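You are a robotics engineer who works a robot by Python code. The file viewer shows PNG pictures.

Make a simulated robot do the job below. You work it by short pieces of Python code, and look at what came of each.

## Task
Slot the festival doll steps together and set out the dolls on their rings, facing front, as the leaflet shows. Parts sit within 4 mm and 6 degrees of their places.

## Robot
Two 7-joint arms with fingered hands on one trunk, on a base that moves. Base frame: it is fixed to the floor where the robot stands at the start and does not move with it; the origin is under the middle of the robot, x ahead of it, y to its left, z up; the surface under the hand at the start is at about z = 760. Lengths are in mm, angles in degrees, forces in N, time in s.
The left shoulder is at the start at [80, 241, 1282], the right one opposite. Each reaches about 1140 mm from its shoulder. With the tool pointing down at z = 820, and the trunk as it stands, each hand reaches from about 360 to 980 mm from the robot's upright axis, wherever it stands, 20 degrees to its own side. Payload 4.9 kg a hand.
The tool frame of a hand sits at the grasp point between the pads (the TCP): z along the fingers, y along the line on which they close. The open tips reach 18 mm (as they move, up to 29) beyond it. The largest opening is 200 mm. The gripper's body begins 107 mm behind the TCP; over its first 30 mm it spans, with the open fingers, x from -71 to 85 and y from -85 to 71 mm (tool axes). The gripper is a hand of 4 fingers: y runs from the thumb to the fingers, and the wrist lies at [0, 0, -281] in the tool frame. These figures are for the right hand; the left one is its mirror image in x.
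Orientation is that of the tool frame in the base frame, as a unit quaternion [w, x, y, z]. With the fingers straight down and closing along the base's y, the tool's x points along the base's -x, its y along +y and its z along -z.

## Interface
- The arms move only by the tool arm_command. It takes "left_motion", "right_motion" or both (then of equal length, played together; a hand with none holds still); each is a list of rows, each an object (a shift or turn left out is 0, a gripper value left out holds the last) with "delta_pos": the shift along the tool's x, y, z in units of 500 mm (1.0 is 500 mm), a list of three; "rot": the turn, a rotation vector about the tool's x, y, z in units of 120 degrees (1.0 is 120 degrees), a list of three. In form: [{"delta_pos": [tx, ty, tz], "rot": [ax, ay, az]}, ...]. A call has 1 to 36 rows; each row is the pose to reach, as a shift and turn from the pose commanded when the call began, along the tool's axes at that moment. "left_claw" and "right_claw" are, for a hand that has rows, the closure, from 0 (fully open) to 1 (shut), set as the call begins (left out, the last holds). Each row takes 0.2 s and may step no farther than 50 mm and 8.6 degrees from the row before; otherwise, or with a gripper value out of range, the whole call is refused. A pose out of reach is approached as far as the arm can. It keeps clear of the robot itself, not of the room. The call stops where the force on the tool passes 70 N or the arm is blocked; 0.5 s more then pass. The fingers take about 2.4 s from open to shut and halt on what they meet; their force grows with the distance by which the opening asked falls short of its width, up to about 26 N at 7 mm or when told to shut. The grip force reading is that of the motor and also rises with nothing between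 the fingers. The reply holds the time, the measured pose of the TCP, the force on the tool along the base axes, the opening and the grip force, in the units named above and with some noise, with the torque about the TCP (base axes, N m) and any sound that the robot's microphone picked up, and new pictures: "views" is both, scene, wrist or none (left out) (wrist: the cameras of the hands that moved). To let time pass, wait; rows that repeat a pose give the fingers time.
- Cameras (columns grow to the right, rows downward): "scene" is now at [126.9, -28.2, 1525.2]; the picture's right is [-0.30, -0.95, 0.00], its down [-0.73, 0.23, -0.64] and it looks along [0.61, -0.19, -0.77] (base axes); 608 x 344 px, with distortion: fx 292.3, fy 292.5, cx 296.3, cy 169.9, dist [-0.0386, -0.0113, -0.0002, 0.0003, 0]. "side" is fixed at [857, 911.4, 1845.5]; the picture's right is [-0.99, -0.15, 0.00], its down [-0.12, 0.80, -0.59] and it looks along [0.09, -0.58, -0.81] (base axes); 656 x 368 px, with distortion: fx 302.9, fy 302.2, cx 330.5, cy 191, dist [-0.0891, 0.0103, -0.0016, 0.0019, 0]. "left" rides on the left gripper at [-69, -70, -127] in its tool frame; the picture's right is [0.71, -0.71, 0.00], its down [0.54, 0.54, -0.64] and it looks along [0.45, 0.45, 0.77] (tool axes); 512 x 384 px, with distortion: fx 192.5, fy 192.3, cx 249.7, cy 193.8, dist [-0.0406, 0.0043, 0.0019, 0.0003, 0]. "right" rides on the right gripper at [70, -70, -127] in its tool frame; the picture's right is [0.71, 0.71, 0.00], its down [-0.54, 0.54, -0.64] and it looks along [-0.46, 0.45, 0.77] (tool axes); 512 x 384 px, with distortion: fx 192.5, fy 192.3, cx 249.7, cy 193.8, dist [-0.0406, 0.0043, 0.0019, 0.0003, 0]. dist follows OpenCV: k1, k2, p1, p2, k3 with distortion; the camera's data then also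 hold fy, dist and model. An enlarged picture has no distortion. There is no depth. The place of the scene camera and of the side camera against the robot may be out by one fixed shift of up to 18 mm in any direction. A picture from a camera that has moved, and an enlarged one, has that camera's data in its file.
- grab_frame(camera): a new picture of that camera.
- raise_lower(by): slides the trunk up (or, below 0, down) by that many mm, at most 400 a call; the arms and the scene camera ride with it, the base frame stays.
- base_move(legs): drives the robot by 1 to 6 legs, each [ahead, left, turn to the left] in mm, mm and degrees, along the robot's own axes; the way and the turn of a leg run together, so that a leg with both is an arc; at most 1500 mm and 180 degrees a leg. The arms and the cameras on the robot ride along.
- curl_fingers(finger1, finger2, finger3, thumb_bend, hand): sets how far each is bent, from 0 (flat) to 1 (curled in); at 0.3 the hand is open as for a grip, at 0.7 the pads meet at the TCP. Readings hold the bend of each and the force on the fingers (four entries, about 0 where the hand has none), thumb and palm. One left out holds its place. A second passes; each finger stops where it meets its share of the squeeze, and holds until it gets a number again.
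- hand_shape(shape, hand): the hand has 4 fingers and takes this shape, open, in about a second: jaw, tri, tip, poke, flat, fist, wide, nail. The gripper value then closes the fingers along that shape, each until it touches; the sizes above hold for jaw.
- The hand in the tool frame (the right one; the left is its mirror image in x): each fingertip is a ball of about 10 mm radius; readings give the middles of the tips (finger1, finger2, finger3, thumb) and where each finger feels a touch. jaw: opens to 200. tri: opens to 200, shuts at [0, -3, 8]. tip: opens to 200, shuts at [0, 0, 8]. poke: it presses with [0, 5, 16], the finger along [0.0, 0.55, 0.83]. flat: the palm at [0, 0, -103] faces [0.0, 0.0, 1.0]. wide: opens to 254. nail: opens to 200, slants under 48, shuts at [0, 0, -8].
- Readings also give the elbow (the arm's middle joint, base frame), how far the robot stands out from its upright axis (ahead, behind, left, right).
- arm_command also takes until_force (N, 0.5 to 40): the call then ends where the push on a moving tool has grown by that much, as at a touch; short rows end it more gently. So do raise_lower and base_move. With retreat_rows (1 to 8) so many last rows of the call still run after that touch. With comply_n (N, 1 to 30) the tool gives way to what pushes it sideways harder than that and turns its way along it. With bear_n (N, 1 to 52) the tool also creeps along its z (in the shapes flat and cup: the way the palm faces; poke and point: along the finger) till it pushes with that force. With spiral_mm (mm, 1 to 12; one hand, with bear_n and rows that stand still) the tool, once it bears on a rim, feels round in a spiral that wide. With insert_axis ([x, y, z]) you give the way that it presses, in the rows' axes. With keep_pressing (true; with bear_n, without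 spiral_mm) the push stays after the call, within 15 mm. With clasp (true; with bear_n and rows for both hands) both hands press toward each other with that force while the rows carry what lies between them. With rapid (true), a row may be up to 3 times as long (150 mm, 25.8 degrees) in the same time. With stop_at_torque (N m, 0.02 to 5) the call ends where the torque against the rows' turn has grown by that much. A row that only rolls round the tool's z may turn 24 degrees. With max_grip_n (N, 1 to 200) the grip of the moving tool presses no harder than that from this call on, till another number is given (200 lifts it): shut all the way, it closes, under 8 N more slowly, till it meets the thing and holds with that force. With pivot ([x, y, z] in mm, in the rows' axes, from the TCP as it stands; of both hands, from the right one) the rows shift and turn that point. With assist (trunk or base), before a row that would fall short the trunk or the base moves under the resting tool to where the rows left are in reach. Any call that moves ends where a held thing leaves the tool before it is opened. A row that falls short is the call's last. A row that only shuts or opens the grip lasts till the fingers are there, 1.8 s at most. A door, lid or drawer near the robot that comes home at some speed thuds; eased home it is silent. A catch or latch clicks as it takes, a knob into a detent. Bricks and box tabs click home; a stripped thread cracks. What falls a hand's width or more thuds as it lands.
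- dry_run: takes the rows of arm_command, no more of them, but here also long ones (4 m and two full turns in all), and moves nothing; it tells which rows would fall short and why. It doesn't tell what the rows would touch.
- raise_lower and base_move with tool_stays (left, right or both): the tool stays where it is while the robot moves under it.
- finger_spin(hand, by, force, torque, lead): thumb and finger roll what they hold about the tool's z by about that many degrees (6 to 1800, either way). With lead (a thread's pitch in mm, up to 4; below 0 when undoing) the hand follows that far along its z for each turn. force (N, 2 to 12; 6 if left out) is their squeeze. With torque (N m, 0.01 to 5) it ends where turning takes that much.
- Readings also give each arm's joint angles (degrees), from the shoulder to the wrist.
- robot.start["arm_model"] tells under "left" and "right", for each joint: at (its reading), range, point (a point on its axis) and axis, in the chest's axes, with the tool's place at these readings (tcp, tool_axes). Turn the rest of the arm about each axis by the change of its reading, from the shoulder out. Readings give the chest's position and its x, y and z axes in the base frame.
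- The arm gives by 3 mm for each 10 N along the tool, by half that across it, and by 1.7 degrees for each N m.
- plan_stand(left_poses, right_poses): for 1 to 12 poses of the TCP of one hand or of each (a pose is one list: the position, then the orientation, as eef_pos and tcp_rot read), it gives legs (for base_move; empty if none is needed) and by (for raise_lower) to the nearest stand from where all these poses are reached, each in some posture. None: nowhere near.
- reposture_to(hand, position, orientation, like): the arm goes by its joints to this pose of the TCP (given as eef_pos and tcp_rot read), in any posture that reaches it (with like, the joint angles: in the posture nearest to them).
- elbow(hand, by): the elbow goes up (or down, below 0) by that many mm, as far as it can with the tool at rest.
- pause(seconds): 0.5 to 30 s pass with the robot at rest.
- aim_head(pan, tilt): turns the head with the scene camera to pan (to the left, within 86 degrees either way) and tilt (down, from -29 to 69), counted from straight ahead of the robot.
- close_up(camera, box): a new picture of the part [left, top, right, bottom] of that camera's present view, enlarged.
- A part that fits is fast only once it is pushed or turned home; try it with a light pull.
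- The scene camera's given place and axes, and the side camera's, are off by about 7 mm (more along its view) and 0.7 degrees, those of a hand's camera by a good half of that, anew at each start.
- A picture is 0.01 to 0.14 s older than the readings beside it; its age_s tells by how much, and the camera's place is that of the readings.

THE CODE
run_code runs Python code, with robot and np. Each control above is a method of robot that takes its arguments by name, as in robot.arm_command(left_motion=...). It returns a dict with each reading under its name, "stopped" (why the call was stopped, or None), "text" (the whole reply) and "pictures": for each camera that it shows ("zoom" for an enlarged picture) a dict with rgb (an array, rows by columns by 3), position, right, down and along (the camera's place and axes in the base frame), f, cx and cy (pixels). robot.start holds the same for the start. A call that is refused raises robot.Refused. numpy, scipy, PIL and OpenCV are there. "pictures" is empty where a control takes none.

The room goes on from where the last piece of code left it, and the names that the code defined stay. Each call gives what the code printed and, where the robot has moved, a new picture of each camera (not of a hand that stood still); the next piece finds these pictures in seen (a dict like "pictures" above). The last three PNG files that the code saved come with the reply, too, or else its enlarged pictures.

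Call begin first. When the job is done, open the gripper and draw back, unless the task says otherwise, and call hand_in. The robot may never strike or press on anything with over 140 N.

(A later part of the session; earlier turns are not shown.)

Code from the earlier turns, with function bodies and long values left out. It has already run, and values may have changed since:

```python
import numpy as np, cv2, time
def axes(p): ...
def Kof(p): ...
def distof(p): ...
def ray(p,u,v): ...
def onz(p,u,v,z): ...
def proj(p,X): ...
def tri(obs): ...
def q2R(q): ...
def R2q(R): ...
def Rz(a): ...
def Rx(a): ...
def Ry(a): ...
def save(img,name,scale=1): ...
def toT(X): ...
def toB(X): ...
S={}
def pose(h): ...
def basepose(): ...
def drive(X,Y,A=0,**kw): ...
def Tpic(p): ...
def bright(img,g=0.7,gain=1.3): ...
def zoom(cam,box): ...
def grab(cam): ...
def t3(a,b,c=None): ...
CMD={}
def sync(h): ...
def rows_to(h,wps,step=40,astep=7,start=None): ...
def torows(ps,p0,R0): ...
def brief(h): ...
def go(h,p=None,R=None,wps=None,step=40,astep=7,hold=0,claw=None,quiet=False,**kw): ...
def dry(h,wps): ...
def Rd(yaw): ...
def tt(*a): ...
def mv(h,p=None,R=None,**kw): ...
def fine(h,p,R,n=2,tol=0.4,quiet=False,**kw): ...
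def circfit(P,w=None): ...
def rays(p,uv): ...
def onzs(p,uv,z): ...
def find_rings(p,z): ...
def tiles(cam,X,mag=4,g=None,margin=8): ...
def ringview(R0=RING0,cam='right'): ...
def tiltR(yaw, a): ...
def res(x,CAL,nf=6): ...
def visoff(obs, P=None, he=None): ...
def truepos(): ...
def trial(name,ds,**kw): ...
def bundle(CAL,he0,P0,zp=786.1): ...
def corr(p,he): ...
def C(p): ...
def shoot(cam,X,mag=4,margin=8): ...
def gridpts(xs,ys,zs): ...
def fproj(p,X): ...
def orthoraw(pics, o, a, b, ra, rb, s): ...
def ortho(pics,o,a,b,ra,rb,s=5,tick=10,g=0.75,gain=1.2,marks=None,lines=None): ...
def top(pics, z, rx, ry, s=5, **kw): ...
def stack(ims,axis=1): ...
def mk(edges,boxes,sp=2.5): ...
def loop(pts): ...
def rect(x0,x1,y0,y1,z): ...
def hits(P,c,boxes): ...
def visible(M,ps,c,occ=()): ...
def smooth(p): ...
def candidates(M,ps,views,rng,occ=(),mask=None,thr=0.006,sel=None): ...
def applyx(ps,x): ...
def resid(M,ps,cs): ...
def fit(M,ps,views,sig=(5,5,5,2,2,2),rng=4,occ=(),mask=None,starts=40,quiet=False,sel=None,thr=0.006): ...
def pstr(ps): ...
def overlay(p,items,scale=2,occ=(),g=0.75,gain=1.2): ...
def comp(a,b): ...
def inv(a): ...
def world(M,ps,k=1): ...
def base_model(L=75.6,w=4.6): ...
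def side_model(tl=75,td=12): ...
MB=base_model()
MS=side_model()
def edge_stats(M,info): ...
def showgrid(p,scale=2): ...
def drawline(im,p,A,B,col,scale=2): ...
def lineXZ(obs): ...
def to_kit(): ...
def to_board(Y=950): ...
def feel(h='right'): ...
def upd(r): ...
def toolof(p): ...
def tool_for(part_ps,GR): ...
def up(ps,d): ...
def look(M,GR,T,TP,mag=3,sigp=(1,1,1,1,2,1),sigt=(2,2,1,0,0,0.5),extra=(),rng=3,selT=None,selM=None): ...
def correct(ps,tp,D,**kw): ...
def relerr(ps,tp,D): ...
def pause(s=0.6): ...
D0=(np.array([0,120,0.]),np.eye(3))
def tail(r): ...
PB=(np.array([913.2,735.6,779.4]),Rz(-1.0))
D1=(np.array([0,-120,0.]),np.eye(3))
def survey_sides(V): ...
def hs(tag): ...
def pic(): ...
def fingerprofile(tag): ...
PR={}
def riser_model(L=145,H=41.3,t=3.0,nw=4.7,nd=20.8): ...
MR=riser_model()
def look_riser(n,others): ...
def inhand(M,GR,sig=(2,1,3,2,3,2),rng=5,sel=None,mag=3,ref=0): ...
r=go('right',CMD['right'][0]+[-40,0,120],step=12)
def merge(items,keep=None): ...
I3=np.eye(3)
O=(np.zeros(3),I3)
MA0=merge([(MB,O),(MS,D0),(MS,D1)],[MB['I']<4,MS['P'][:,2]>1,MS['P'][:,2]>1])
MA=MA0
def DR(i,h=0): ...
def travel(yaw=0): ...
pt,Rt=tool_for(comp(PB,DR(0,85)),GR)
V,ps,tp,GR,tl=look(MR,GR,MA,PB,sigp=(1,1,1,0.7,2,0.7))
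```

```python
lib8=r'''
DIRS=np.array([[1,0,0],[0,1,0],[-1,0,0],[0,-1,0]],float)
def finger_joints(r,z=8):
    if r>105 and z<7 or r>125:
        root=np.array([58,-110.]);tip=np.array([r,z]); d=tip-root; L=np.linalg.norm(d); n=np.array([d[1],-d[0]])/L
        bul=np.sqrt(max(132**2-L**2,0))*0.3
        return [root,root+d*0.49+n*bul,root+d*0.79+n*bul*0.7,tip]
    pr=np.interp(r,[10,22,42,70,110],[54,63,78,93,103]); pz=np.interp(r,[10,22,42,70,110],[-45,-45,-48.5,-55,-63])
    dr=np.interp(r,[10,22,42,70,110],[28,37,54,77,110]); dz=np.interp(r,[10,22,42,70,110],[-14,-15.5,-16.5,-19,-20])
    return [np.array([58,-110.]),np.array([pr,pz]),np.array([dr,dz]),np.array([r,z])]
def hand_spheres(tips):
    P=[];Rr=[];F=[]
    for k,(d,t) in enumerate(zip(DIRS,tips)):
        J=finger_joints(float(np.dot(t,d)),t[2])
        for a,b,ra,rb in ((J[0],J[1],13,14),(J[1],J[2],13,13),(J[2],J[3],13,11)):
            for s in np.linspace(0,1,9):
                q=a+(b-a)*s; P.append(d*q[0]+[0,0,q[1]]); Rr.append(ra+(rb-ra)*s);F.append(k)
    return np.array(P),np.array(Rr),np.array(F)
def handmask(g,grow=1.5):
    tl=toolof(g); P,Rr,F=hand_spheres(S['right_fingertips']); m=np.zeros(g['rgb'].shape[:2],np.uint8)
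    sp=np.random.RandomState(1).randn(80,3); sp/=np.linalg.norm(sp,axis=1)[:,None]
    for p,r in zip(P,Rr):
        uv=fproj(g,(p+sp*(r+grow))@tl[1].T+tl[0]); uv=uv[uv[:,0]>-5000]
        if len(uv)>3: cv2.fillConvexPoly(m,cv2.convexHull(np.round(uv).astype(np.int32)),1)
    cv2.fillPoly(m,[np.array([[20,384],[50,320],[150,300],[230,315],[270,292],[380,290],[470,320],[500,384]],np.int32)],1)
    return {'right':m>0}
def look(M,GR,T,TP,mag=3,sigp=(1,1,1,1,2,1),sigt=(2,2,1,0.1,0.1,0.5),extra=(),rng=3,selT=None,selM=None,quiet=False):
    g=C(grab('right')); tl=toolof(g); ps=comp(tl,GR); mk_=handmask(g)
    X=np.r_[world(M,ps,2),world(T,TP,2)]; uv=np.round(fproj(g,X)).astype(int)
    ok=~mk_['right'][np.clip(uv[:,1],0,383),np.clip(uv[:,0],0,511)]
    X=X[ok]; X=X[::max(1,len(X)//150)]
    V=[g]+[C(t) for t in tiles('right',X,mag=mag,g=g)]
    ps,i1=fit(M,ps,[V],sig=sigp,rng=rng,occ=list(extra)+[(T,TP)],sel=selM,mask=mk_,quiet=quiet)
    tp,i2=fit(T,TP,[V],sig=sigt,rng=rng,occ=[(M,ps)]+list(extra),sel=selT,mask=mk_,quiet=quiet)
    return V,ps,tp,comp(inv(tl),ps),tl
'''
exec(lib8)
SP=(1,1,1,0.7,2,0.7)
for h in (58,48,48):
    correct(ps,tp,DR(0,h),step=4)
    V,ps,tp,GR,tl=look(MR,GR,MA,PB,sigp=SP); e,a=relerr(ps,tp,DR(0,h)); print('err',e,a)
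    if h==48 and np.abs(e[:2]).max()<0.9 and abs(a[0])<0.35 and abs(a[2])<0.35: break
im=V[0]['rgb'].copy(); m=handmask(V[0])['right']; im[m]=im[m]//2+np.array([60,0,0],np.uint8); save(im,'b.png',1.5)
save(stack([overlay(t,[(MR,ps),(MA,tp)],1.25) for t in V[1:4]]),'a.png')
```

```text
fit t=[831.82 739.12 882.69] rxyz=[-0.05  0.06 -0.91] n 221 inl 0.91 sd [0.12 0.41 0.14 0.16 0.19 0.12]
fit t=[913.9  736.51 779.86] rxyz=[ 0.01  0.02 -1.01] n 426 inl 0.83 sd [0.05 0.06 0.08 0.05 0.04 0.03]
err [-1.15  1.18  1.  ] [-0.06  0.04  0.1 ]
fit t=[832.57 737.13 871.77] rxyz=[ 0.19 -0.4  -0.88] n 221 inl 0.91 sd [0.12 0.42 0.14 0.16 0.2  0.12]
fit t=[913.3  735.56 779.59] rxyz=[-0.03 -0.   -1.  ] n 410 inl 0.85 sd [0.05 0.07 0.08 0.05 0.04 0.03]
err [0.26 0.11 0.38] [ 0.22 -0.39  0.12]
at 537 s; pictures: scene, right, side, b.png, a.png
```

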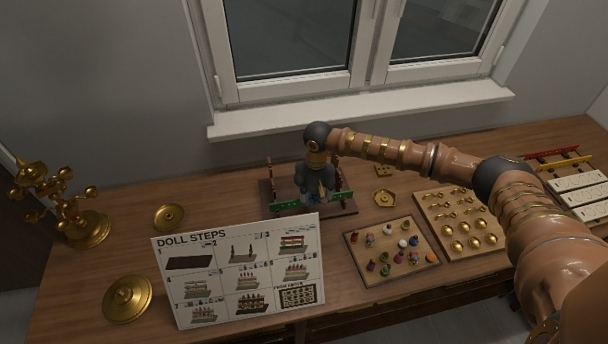

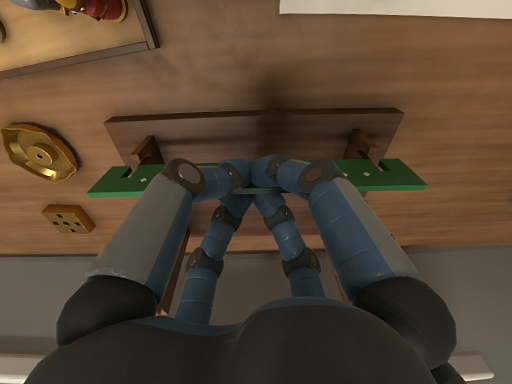

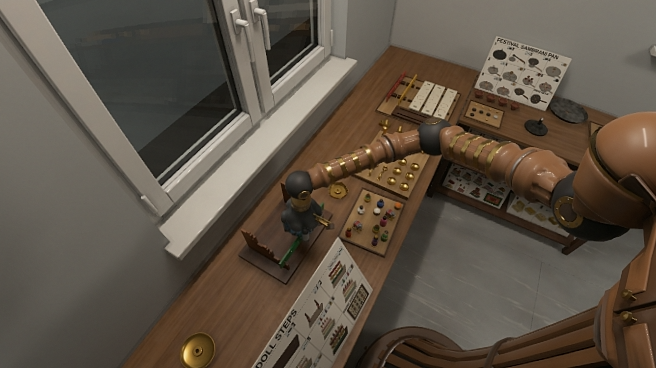

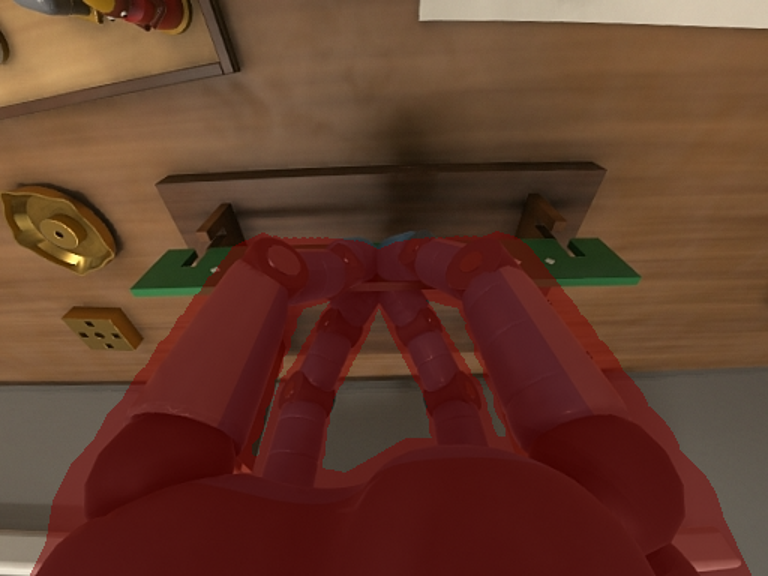

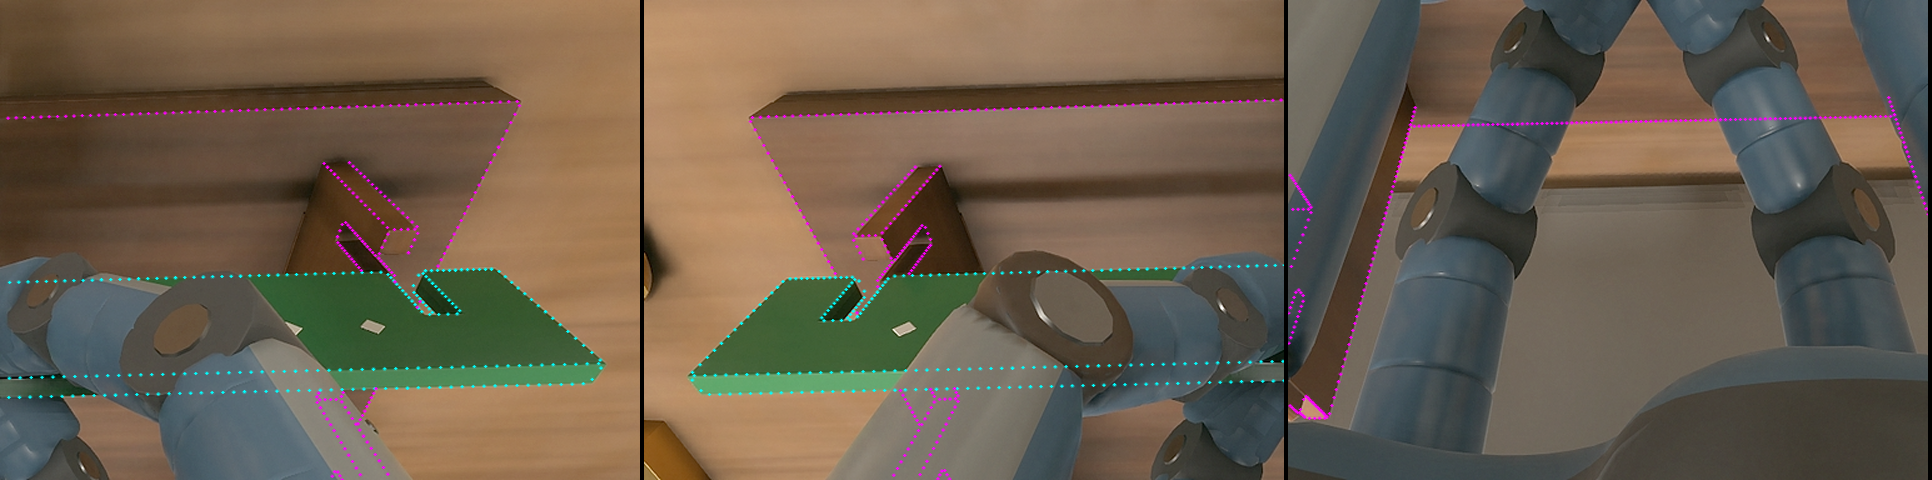

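```python
def down(dz,d=(0,0),f=3,step=0.8):
    p,R=CMD['right']; d=np.array([d[0],d[1],0.])
    r=go('right',wps=[(p+d+[0,0,-min(0.8,dz)],R),(p+d+[0,0,-dz],R)],step=step,until_force=f,quiet=True); pause(0.5); print(brief('right')); 
    L=[l for l in r['text'].split('\n') if any(k in l.lower() for k in('sound','click','thud','heard'))]
    if L: print(L)
    return r
r=down(48+e[2]-26,d=-(tp[1]@e)[:2])
V,ps,tp,GR,tl=look(MR,GR,MA,PB,sigp=SP); e,a=relerr(ps,tp,DR(0,0)); print('err',e,a)
save(stack([overlay(t,[(MR,ps),(MA,tp)],1.25) for t in V[1:4]]),'a.png')
```

```text
r p=[831.19 735.44 847.1 ] zyx=[-47.31  -1.94   0.24] F=[ 0.45  0.8  -0.1 ] M=[-0.02  0.02 -0.02] w=11.6 g=14.2
fit t=[832.43 737.43 849.49] rxyz=[ 0.25 -0.26 -0.85] n 175 inl 0.93 sd [0.14 0.51 0.16 0.19 0.21 0.15]
fit t=[914.21 735.94 780.39] rxyz=[ 0.   -0.01 -1.01] n 359 inl 0.90 sd [0.06 0.08 0.08 0.05 0.03 0.04]
err [-0.79  0.05 25.31] [ 0.25 -0.24  0.16]
at 544 s; pictures: scene, right, side, a.png
```

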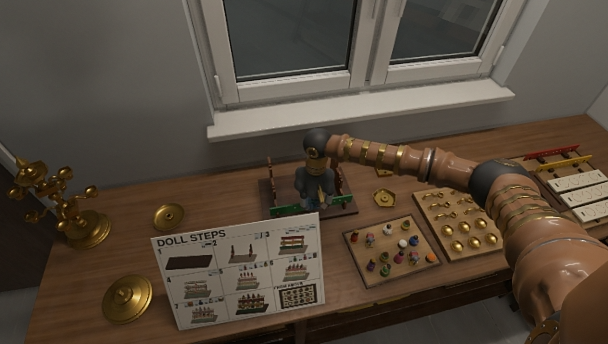

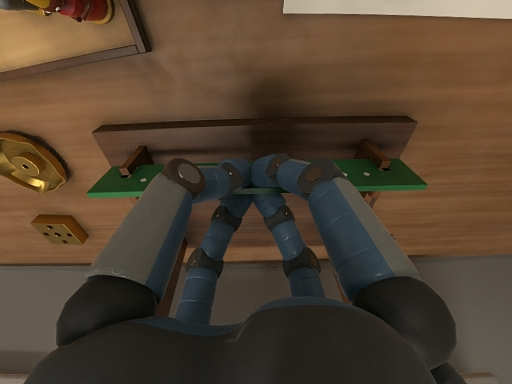

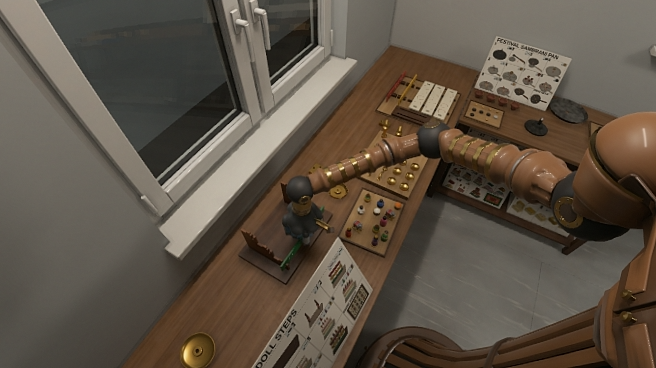

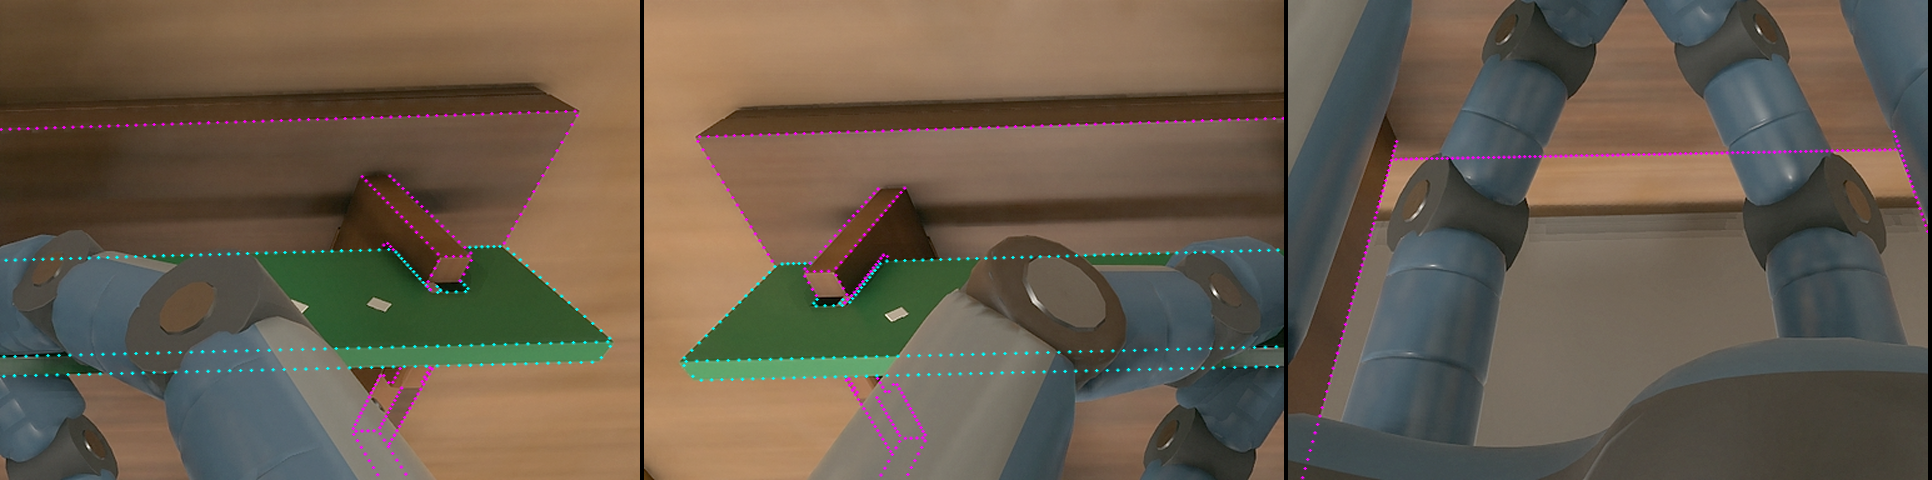

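```python
r=down(e[2]+1.5,d=-(tp[1]@e)[:2],step=0.7)
V,ps,tp,GR,tl=look(MR,GR,MA,PB,sigp=SP); e,a=relerr(ps,tp,DR(0,0)); print('err',e,a); feel()
save(stack([overlay(t,[(MR,ps),(MA,tp)],1.25) for t in V[1:4]]),'a.png')
```

```text
STOPPED: stopped in row 4 (right hand): the force on the tool changed by as much as was asked; the commanded pose now lies on the row's line, as far along as the tool got
r p=[833.48 734.99 822.8 ] zyx=[-47.41  -1.81   0.15] F=[-0.7   0.17 -0.8 ] M=[-0.02 -0.04 -0.02] w=11.6 g=13.6
fit t=[833.07 738.17 823.91] rxyz=[ 0.13 -0.01 -0.84] n 140 inl 0.94 sd [0.14 0.54 0.18 0.19 0.23 0.15]
fit t=[913.19 736.56 779.84] rxyz=[-0.04 -0.03 -0.94] n 392 inl 0.90 sd [0.05 0.08 0.07 0.05 0.03 0.04]
err [0.89 0.27 0.32] [0.17 0.02 0.1 ]
r p=[833.48 734.99 822.8 ] zyx=[-47.41  -1.81   0.15] F=[-0.7   0.17 -0.8 ] M=[-0.02 -0.04 -0.02] w=11.6 g=13.6 tips [[13.2, -1.0, 6.1], [-0.3, 12.8, 7.2], [-12.9, 1.4, 7.1], [0.1, -13.1, 7.1]] ff [15.5, 16.2, 17.6, 0.0, 17.3, 0.1] touch [[7.6, 2.6, 6.1], [3.1, 7.9, 7.4], [-8.1, -1.8, 6.9], [-4.5, -7.9, 6.7]]
at 554 s; pictures: scene, right, side, a.png
```

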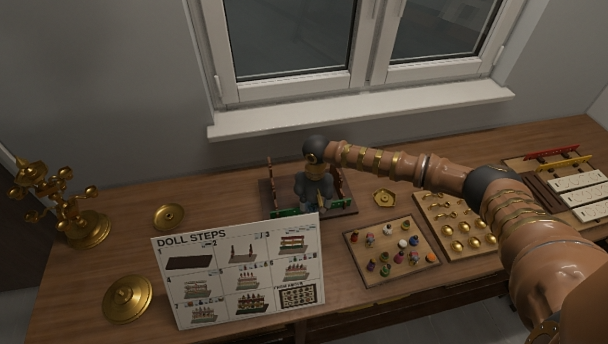

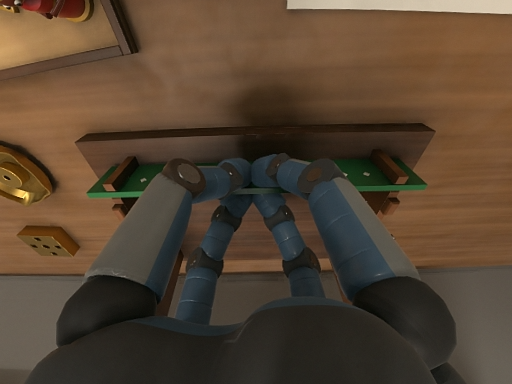

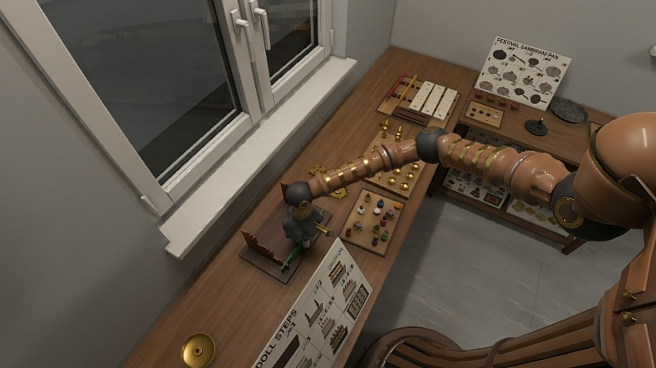

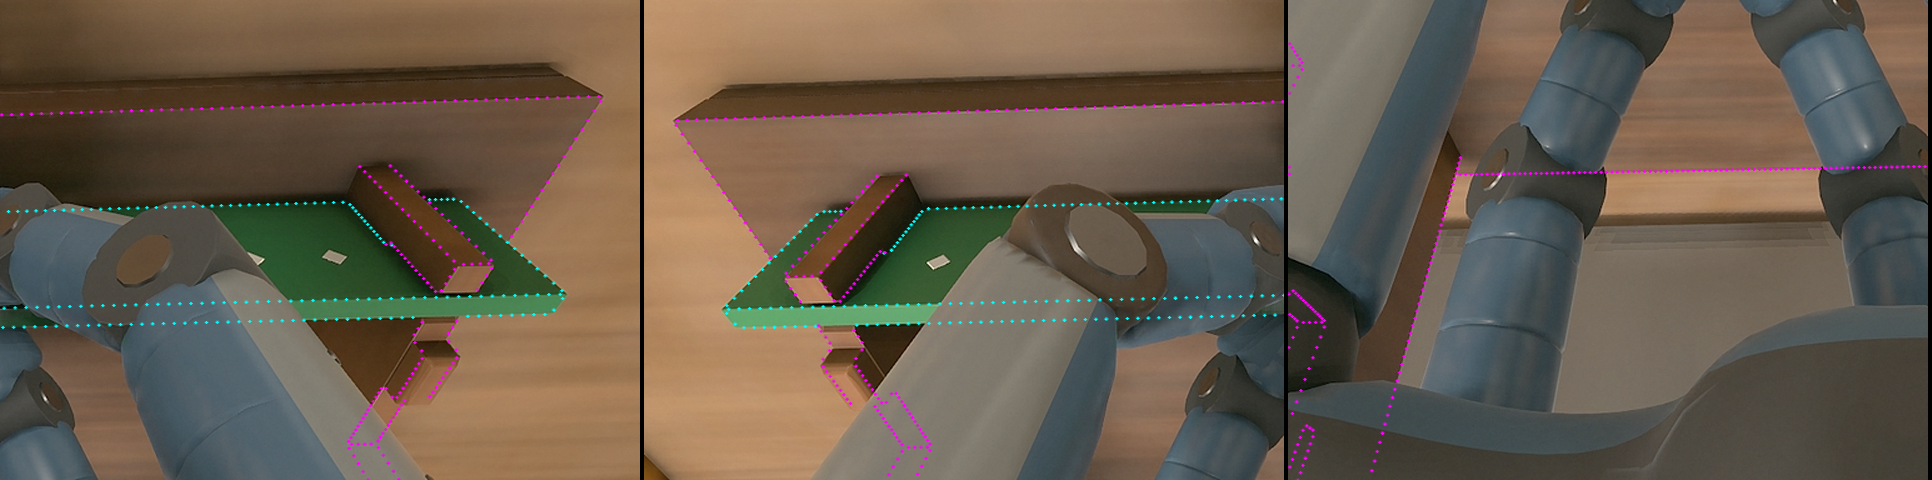

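```python
r=down(4,f=8,step=0.5)
V,ps,tp,GR,tl=look(MR,GR,MA,PB,sigp=SP,quiet=True); e,a=relerr(ps,tp,DR(0,0)); print('err',e,a)
if np.linalg.norm(S['right_force'])>3: go('right',CMD['right'][0]+[0,0,2.0],step=1)
r=go('right',claw=0.84,hold=4); pause(); feel()
r=go('right',CMD['right'][0]+[0,0,30],step=4,until_force=3)
r=go('right',CMD['right'][0]+[15,-20,150],step=20)
MA=merge([(MA0,O),(MR,DR(0))])
V=shoot('right',world(MA,PB,10),mag=3); mk_=handmask(V[0])
tp,_=fit(MA0,PB,[V],sig=(2,2,1,0.1,0.1,0.5),mask=mk_,occ=[(MR,comp(PB,DR(0)))]); ps,_=fit(MR,comp(tp,DR(0)),[V],sig=(1,1,1,0.5,1,0.3),mask=mk_,occ=[(MA0,tp)]); print('err',*relerr(ps,tp,DR(0)))
save(overlay(V[0],[(MR,ps),(MA0,tp)],2),'a.png')
```

```text
r p=[833.73 735.19 822.4 ] zyx=[-47.41  -1.81   0.15] F=[-2.02 -1.16  6.1 ] M=[-0.04  0.05  0.  ] w=12.0 g=13.8
err [1.15 0.37 0.22] [0.16 0.54 0.09]
r p=[833.58 735.03 822.5 ] zyx=[-47.41  -1.81   0.15] F=[-1.18  0.32  5.2 ] M=[-0.03 -0.    0.02] w=12.0 g=14.3
r p=[833.32 735.15 822.9 ] zyx=[-47.25  -1.83   0.26] F=[0.56 0.21 0.6 ] M=[-0.01  0.01 -0.01] w=32.0 g=0.0
r p=[833.35 735.05 822.9 ] zyx=[-47.25  -1.83   0.26] F=[ 0.04 -0.41 -0.2 ] M=[-0.01  0.01 -0.01] w=32.0 g=0.0 tips [[25.9, -0.4, 8.1], [-0.3, 24.9, 8.0], [-25.3, 0.4, 7.9], [-0.1, -26.1, 7.6]] ff [0.0, 0.0, 0.1, 0.0, 0.1, 0.0] touch None
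r p=[832.36 735.44 849.9 ] zyx=[-47.25  -1.83   0.26] F=[-0.09 -0.35 -0.3 ] M=[0. 0. 0.] w=32.0 g=0.2
r p=[ 848.47  714.59 1000.2 ] zyx=[-47.31  -1.83   0.26] F=[ 0.17 -0.47  0.  ] M=[0.02 0.02 0.04] w=32.0 g=0.1
fit t=[914.2  735.96 779.83] rxyz=[-0.06  0.08 -1.08] n 689 inl 0.85 sd [0.04 0.04 0.08 0.03 0.04 0.02]
fit t=[833.94 737.96 823.39] rxyz=[ 0.04  0.07 -0.94] n 382 inl 0.97 sd [0.09 0.42 0.3  0.3  0.1  0.09]
err [ 0.65  0.44 -0.35] [ 0.1  -0.01  0.14]
at 566 s; pictures: scene, right, side, a.png
```

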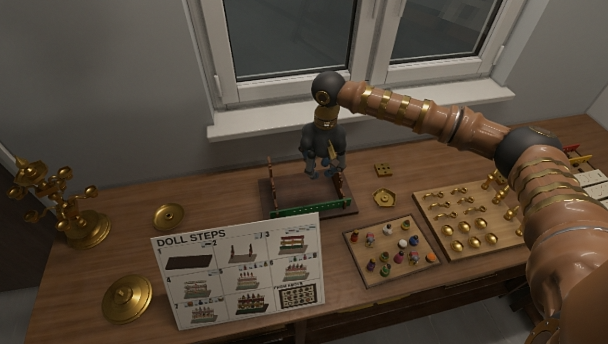

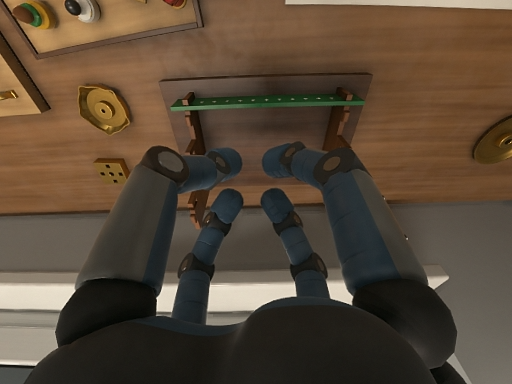

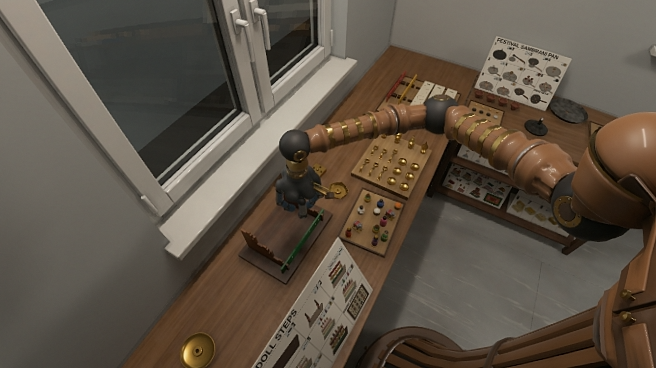

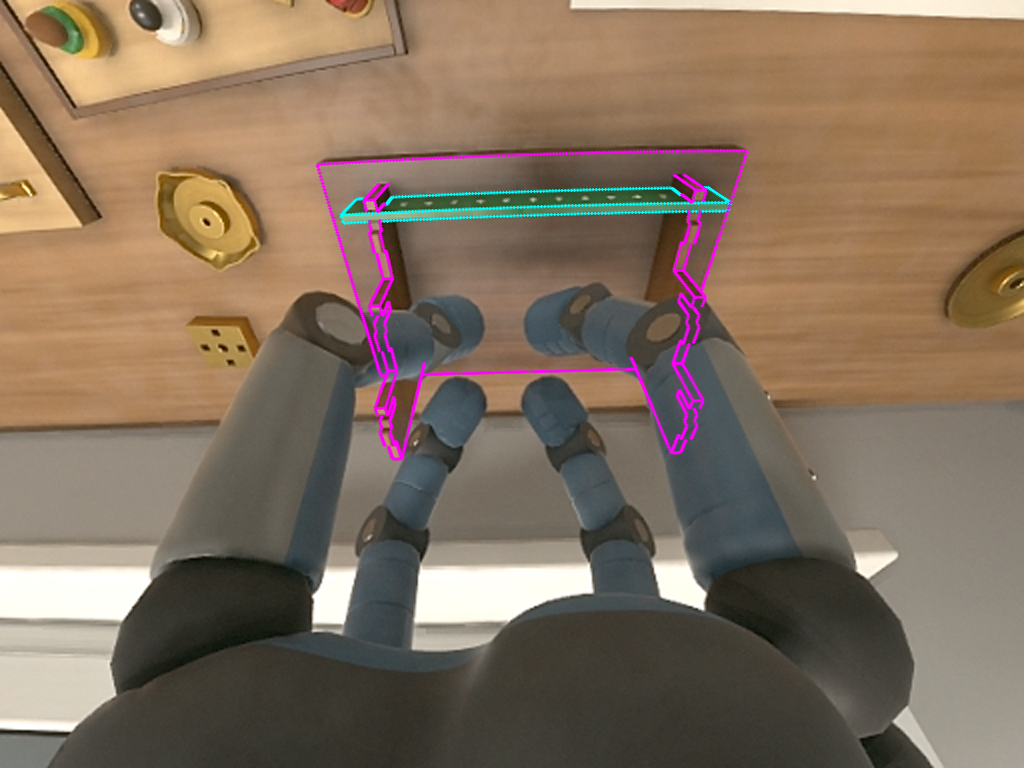

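```python
def pick_riser(n,others):
    travel(-45); to_kit()
    x,y,z=PR[n][0]
    fine('right',[x,y,1000],Rd(-45.42),n=0,step=30)
    fine('right',[x,y,860],Rd(-45.42),n=1,step=20)
    V,ps,rel=look_riser(n,others); assert np.abs(rel[0][:2]).max()<5
    go('right',CMD['right'][0]+[-rel[0][0],-rel[0][1],26-rel[0][2]],step=4,claw=0.84,hold=1)
    V,ps,rel=look_riser(n,others); assert np.abs(rel[0][:2]).max()<3
    r=down(rel[0][2]+2.5,d=-rel[0][:2],f=2.5,step=1.5); assert not r['stopped']
    V,ps,rel=look_riser(n,others)
    if np.abs(rel[0][:2]).max()>1: go('right',CMD['right'][0]+[-rel[0][0],-rel[0][1],0],step=1)
    r=go('right',claw=1.0,hold=4,max_grip_n=14); pause(); feel()
    r=go('right',CMD['right'][0]+[0,0,20],step=1.5,until_force=5); assert not r['stopped']
    r=go('right',CMD['right'][0]+[0,0,40],step=8)
    r=go('right',CMD['right'][0]+[-30,0,110],step=12); pause(1); feel()
    G=comp(inv((np.zeros(3),Rd(-45))),(np.array([0,0,3.]),np.eye(3)))
    V,ps,G=inhand(MR,G,sig=(1.5,1.5,3,1,3,1.5),rng=5,ref=-45)
    save(overlay(V[0],[(MR,ps)],2),'a.png')
    return G
GR=pick_riser('yellow',['red'])
```

```text
r p=[ 772.8   613.73 1128.1 ] zyx=[-45.25   0.03  -0.11] F=[ 0.32 -1.16  0.8 ] M=[0.01 0.03 0.  ] w=32.0 g=0.0
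base [107.9  398.54  -0.2 ] None
base [99.47 50.68 -0.6 ] None
r p=[ 820.28 -369.    999.8 ] zyx=[-45.35   0.03  -0.11] F=[ 0.14  0.79 -0.1 ] M=[-0.01 -0.01  0.  ] w=32.0 g=0.3
OFF by [ 4.53 -3.81 -1.3 ]
8.6, -21.1]
right_elbow: [245.7, -622.8, 1239.2]
right joints allow a turn about the tool's z of: [210.0, -150.0]
trunk travel left (down, up): [-451.0, 389.0]
robot x, y, heading: [110.9, 13.7, -20.6]
stands out: [806.0, 300.0, 752.0, 629.0]
chest position: [111.8, 9.8, 1432.7]
chest axes: [[0.9373, -0.3486, -0.003], [0.3486, 0.9373, -0.0004], [0.0029, -0.0006, 1.0]]
head pan, tilt: [-25.0, 51.9]
r p=[ 824.59 -368.28  858.3 ] zyx=[-45.35  -0.05   0.22] F=[-0.66 -0.24  0.1 ] M=[ 0.02 -0.    0.02] w=32.0 g=0.1
fit t=[ 825.4  -369.4   809.91] rxyz=[ 0.01  0.05 -0.36] n 449 inl 0.61 sd [0.08 0.22 0.17 0.09 0.08 0.06]
tool in riser frame [-0.97  1.47 49.54] [0.25 0.04 0.14]
r p=[ 824.53 -368.41  837.2 ] zyx=[-45.35  -0.05   0.22] F=[ 0.74 -0.58  0.3 ] M=[-0.01 -0.01  0.  ] w=32.0 g=0.2
fit t=[ 824.41 -369.98  809.14] rxyz=[ 0.01  0.02 -0.54] n 451 inl 0.52 sd [0.08 0.24 0.15 0.09 0.09 0.06]
tool in riser frame [-1.25  2.26 27.38] [0.23 0.08 0.17]
r p=[ 825.27 -370.16  806.3 ] zyx=[-45.35  -0.05   0.22] F=[-0.38  0.18 -0.1 ] M=[0.03 0.01 0.  ] w=32.0 g=0.0
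fit t=[ 825.69 -370.99  810.27] rxyz=[-0.    0.02 -0.5 ] n 453 inl 0.63 sd [0.08 0.26 0.11 0.09 0.09 0.07]
tool in riser frame [ 0.43 -0.21 -3.94] [ 0.23 -0.04  0.16]
r p=[ 825.12 -370.33  806.1 ] zyx=[-45.35  -0.05   0.22] F=[-1.36 -0.07 -0.3 ] M=[-0.03 -0.   -0.04] w=10.4 g=14.4
r p=[ 825.21 -370.29  806.1 ] zyx=[-45.35  -0.05   0.22] F=[ 0.09 -0.82  0.2 ] M=[-0.05  0.02 -0.05] w=10.4 g=14.2 tips [[12.1, -1.8, 7.1], [-2.3, 13.0, 7.0], [-12.9, 1.2, 6.7], [0.2, -13.4, 6.5]] ff [11.8, 12.6, 13.7, 0.0, 14.6, 0.0] touch [[6.6, 1.6, 6.6], [1.3, 7.6, 6.5], [-7.9, -0.6, 6.7], [-3.2, -7.9, 6.7]]
r p=[ 826.5  -370.03  827.1 ] zyx=[-45.35  -0.05   0.22] F=[ 0.03  0.22 -1.4 ] M=[ 0.01  0.   -0.02] w=10.5 g=13.8
r p=[ 824.61 -370.09  868.4 ] zyx=[-45.35  -0.05   0.22] F=[ 0.07 -0.19 -0.4 ] M=[ 0.04 -0.01 -0.02] w=11.6 g=13.7
r p=[ 795.24 -370.98  977.9 ] zyx=[-45.35  -0.08   0.34] F=[ 0.91 -0.73 -0.6 ] M=[ 0.    0.   -0.02] w=11.5 g=13.6
r p=[ 796.13 -371.09  976.3 ] zyx=[-45.35  -0.05   0.22] F=[-0.7   0.17 -1.  ] M=[-0.01 -0.    0.01] w=11.5 g=14.3 tips [[12.0, -0.6, 7.1], [-1.9, 13.8, 7.0], [-12.9, 1.2, 6.7], [0.2, -13.4, 6.5]] ff [16.7, 16.0, 16.8, 0.0, 16.0, 0.0] touch [[6.5, 3.0, 7.2], [2.5, 8.4, 7.3], [-7.9, -2.9, 7.2], [-4.5, -8.8, 7.2]]
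fit t=[ 795.12 -369.45  982.78] rxyz=[0.23 2.03 0.42] n 453 inl 0.69 sd [0.11 0.42 0.13 0.16 0.16 0.12]
in hand t=[0.84 0.98 6.05] rxyz=[-0.08  1.87  0.65]
at 600 s; pictures: scene, right, left, side, a.png
```

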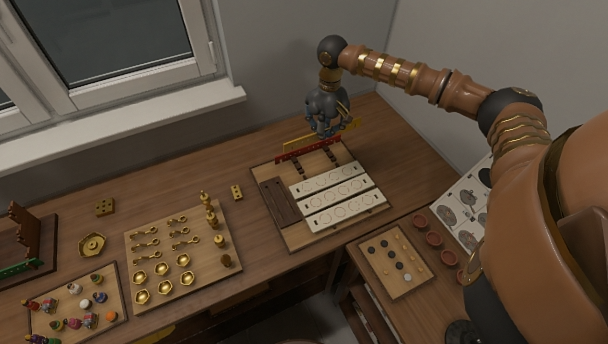

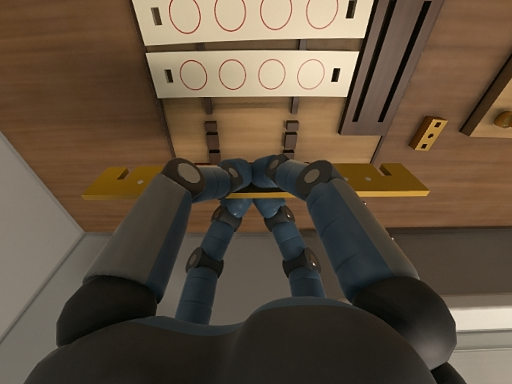

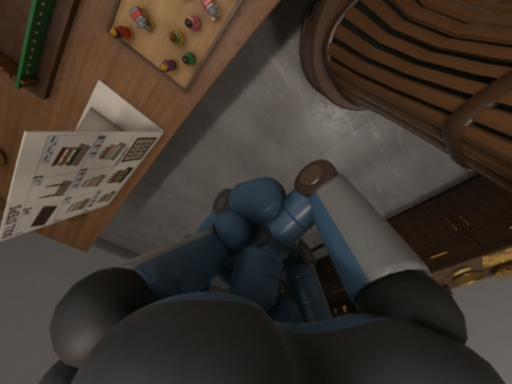

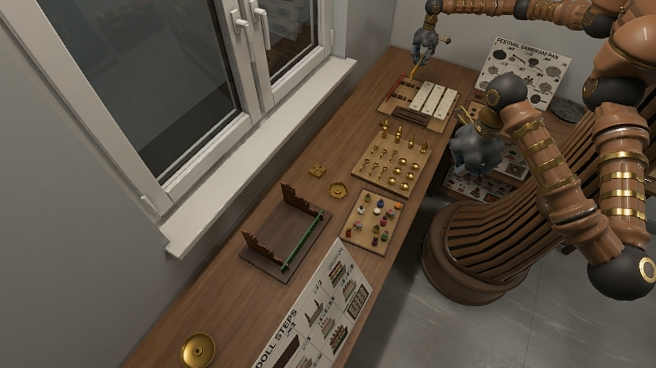

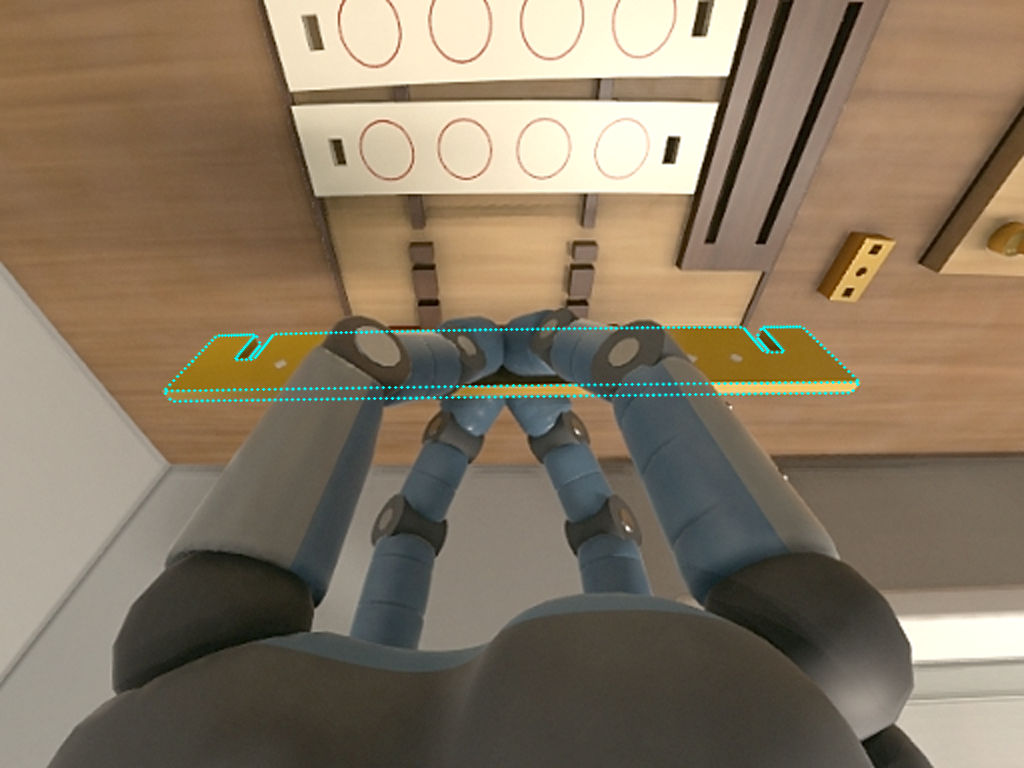

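```python
PB=(np.array([913.6,736.0,779.7]),Rz(-1.0))
def hover_riser(i):
    global GR
    travel(-45); to_board(930)
    V,ps,GR=inhand(MR,GR,sig=(1.5,1.5,3,1,3,1),rng=4,ref=-45)
    pt,Rt=tool_for(comp(PB,DR(i,80)),GR)
    sync('right'); go('right',wps=[([850,680,1100],Rt),([pt[0],pt[1],max(1040,pt[2]+25)],Rt),(pt,Rt)],step=20,hold=1)
    V,ps,tp,GR,tl=look(MR,GR,MA,PB,sigp=SP); print('err',*relerr(ps,tp,DR(i,80)))
    for h in (58,48,48,48):
        correct(ps,tp,DR(i,h),step=4)
        V,ps,tp,GR,tl=look(MR,GR,MA,PB,sigp=SP); e,a=relerr(ps,tp,DR(i,h)); print('err',e,a)
        if h==48 and np.abs(e[:2]).max()<0.9 and abs(a[0])<0.35 and abs(a[2])<0.3: break
    r=down(48+e[2]-26,d=-(tp[1]@e)[:2])
    V,ps,tp,GR,tl=look(MR,GR,MA,PB,sigp=SP); e,a=relerr(ps,tp,DR(i,0)); print('err',e,a)
    save(stack([overlay(t,[(MR,ps),(MA,tp)],1.25) for t in V[1:4]]),'a.png')
    return ps,tp,e,a
ps,tp,e,a=hover_riser(1)
```

```text
r p=[ 722.7  -267.88 1131.5 ] zyx=[-45.35   0.19  -0.31] F=[-0.36  0.4   0.  ] M=[ 0.03 -0.01 -0.01] w=11.5 g=13.9
base [123.92 447.79   0.6 ] None
base [150.16 920.68   1.3 ] None
fit t=[ 781.66  623.69 1136.73] rxyz=[-0.43  1.98  1.89] n 453 inl 0.69 sd [0.12 0.43 0.14 0.16 0.16 0.12]
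in hand t=[0.86 1.21 6.06] rxyz=[-0.2   1.85  0.68]
r p=[897.07 734.83 943.4 ] zyx=[-46.59  -1.73  -0.17] F=[-0.16  0.15 -0.2 ] M=[ 0.01 -0.01 -0.03] w=11.2 g=14.4
fit t=[896.8  736.48 949.2 ] rxyz=[-0.39  0.08 -0.66] n 218 inl 0.90 sd [0.12 0.41 0.13 0.15 0.19 0.12]
fit t=[913.94 736.53 779.92] rxyz=[-0.03  0.1  -0.96] n 1057 inl 0.78 sd [0.04 0.04 0.08 0.04 0.05 0.02]
err [ 1.57 -0.43  0.45] [-0.36 -0.02  0.31]
fit t=[893.35 737.34 925.6 ] rxyz=[ 0.15 -0.01 -1.01] n 218 inl 0.90 sd [0.13 0.42 0.14 0.15 0.2  0.12]
fit t=[914.22 736.27 779.45] rxyz=[-0.04  0.05 -0.9 ] n 1010 inl 0.73 sd [0.04 0.04 0.08 0.04 0.05 0.02]
err [-2.    0.64 -0.67] [ 0.19 -0.06 -0.11]
fit t=[894.62 736.83 916.24] rxyz=[ 0.12  0.01 -1.04] n 218 inl 0.90 sd [0.13 0.41 0.14 0.15 0.2  0.12]
fit t=[914.16 735.91 779.74] rxyz=[-0.08  0.07 -0.95] n 995 inl 0.78 sd [0.04 0.05 0.08 0.04 0.05 0.02]
err [-0.73  0.39 -0.33] [ 0.2  -0.06 -0.09]
r p=[894.28 735.2  889.  ] zyx=[-46.99  -1.83   0.27] F=[-0.38 -0.14  0.  ] M=[ 0.04 -0.01  0.  ] w=11.3 g=14.1
fit t=[893.08 736.57 896.16] rxyz=[ 0.13 -0.06 -1.21] n 176 inl 0.95 sd [0.13 0.45 0.15 0.16 0.21 0.13]
fit t=[912.11 736.59 780.6 ] rxyz=[-0.05  0.09 -1.04] n 988 inl 0.82 sd [0.04 0.05 0.07 0.04 0.04 0.02]
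err [-0.2  -0.46 26.74] [ 0.18 -0.14 -0.16]
at 624 s; pictures: scene, right, left, side, a.png
```

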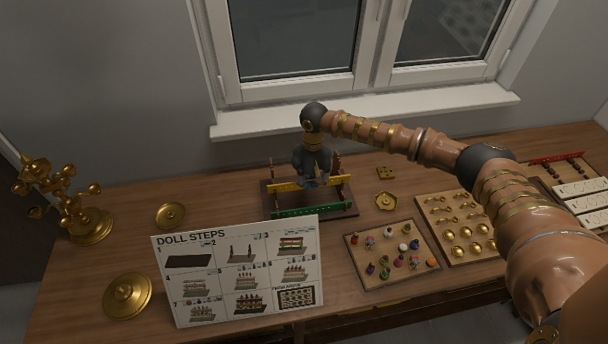

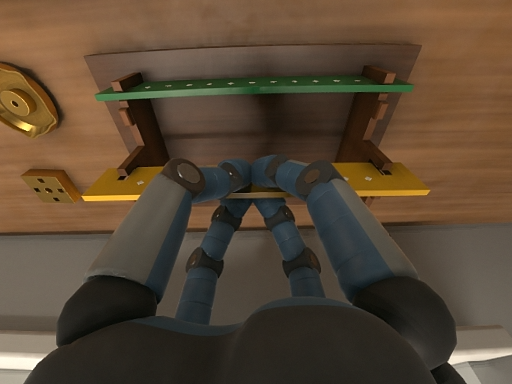

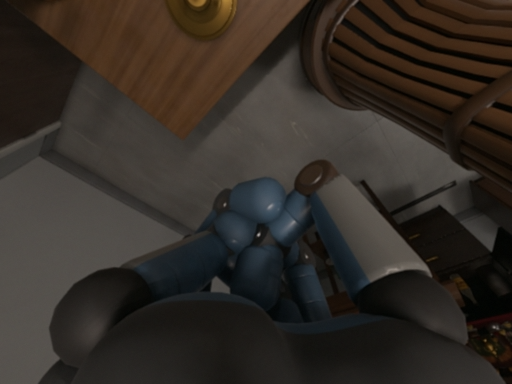

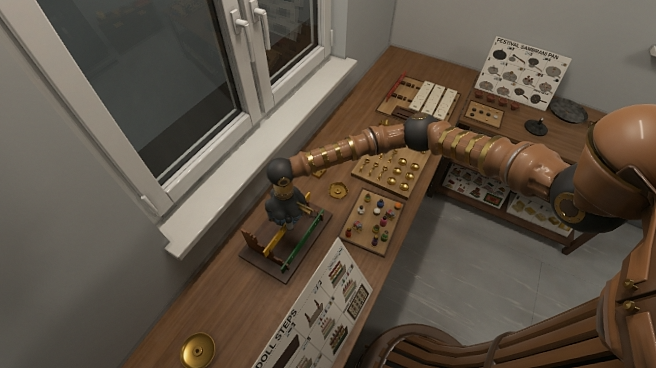

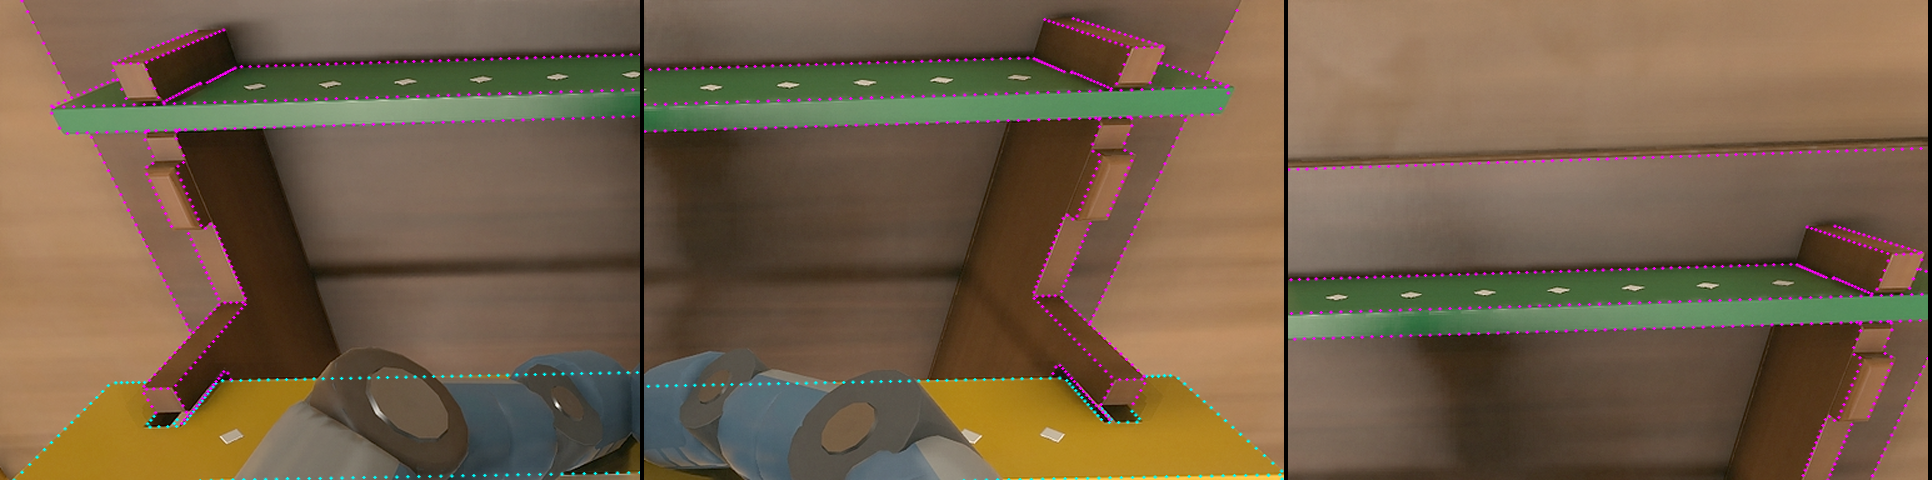

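```python
r=down(e[2]+1.5,d=-(tp[1]@e)[:2]+[0.2,0],step=0.8)
V,ps,tp,GR,tl=look(MR,GR,MA,PB,sigp=SP); e,a=relerr(ps,tp,DR(1,0)); print('err',e,a); feel()
save(stack([overlay(t,[(MR,ps),(MA,tp)],1.25) for t in V[1:4]]),'a.png')
```

```text
STOPPED: stopped in row 16 (right hand): the force on the tool changed by as much as was asked; the commanded pose now lies on the row's line, as far along as the tool got
r p=[895.47 735.42 879.5 ] zyx=[-46.99  -1.83   0.27] F=[-0.74  0.58 -1.3 ] M=[-0.02  0.02  0.04] w=11.3 g=13.4
fit t=[895.12 736.71 886.69] rxyz=[ 0.1   0.11 -0.93] n 154 inl 0.97 sd [0.13 0.44 0.15 0.16 0.21 0.13]
fit t=[913.49 736.28 780.49] rxyz=[-0.06  0.11 -0.95] n 990 inl 0.76 sd [0.04 0.05 0.07 0.04 0.05 0.02]
err [ 0.43  0.01 17.37] [0.17 0.01 0.02]
r p=[895.47 735.42 879.5 ] zyx=[-46.99  -1.83   0.27] F=[-0.74  0.58 -1.3 ] M=[-0.02  0.02  0.04] w=11.3 g=13.4 tips [[12.0, -0.6, 7.1], [-0.3, 13.0, 6.9], [-12.9, 1.2, 6.7], [0.2, -13.4, 6.5]] ff [18.0, 16.6, 17.2, 0.1, 16.2, 0.0] touch [[8.1, 2.4, 6.9], [3.1, 7.7, 7.4], [-7.5, -2.6, 7.7], [-4.5, -8.0, 6.7]]
at 628 s; pictures: scene, right, side, a.png
```

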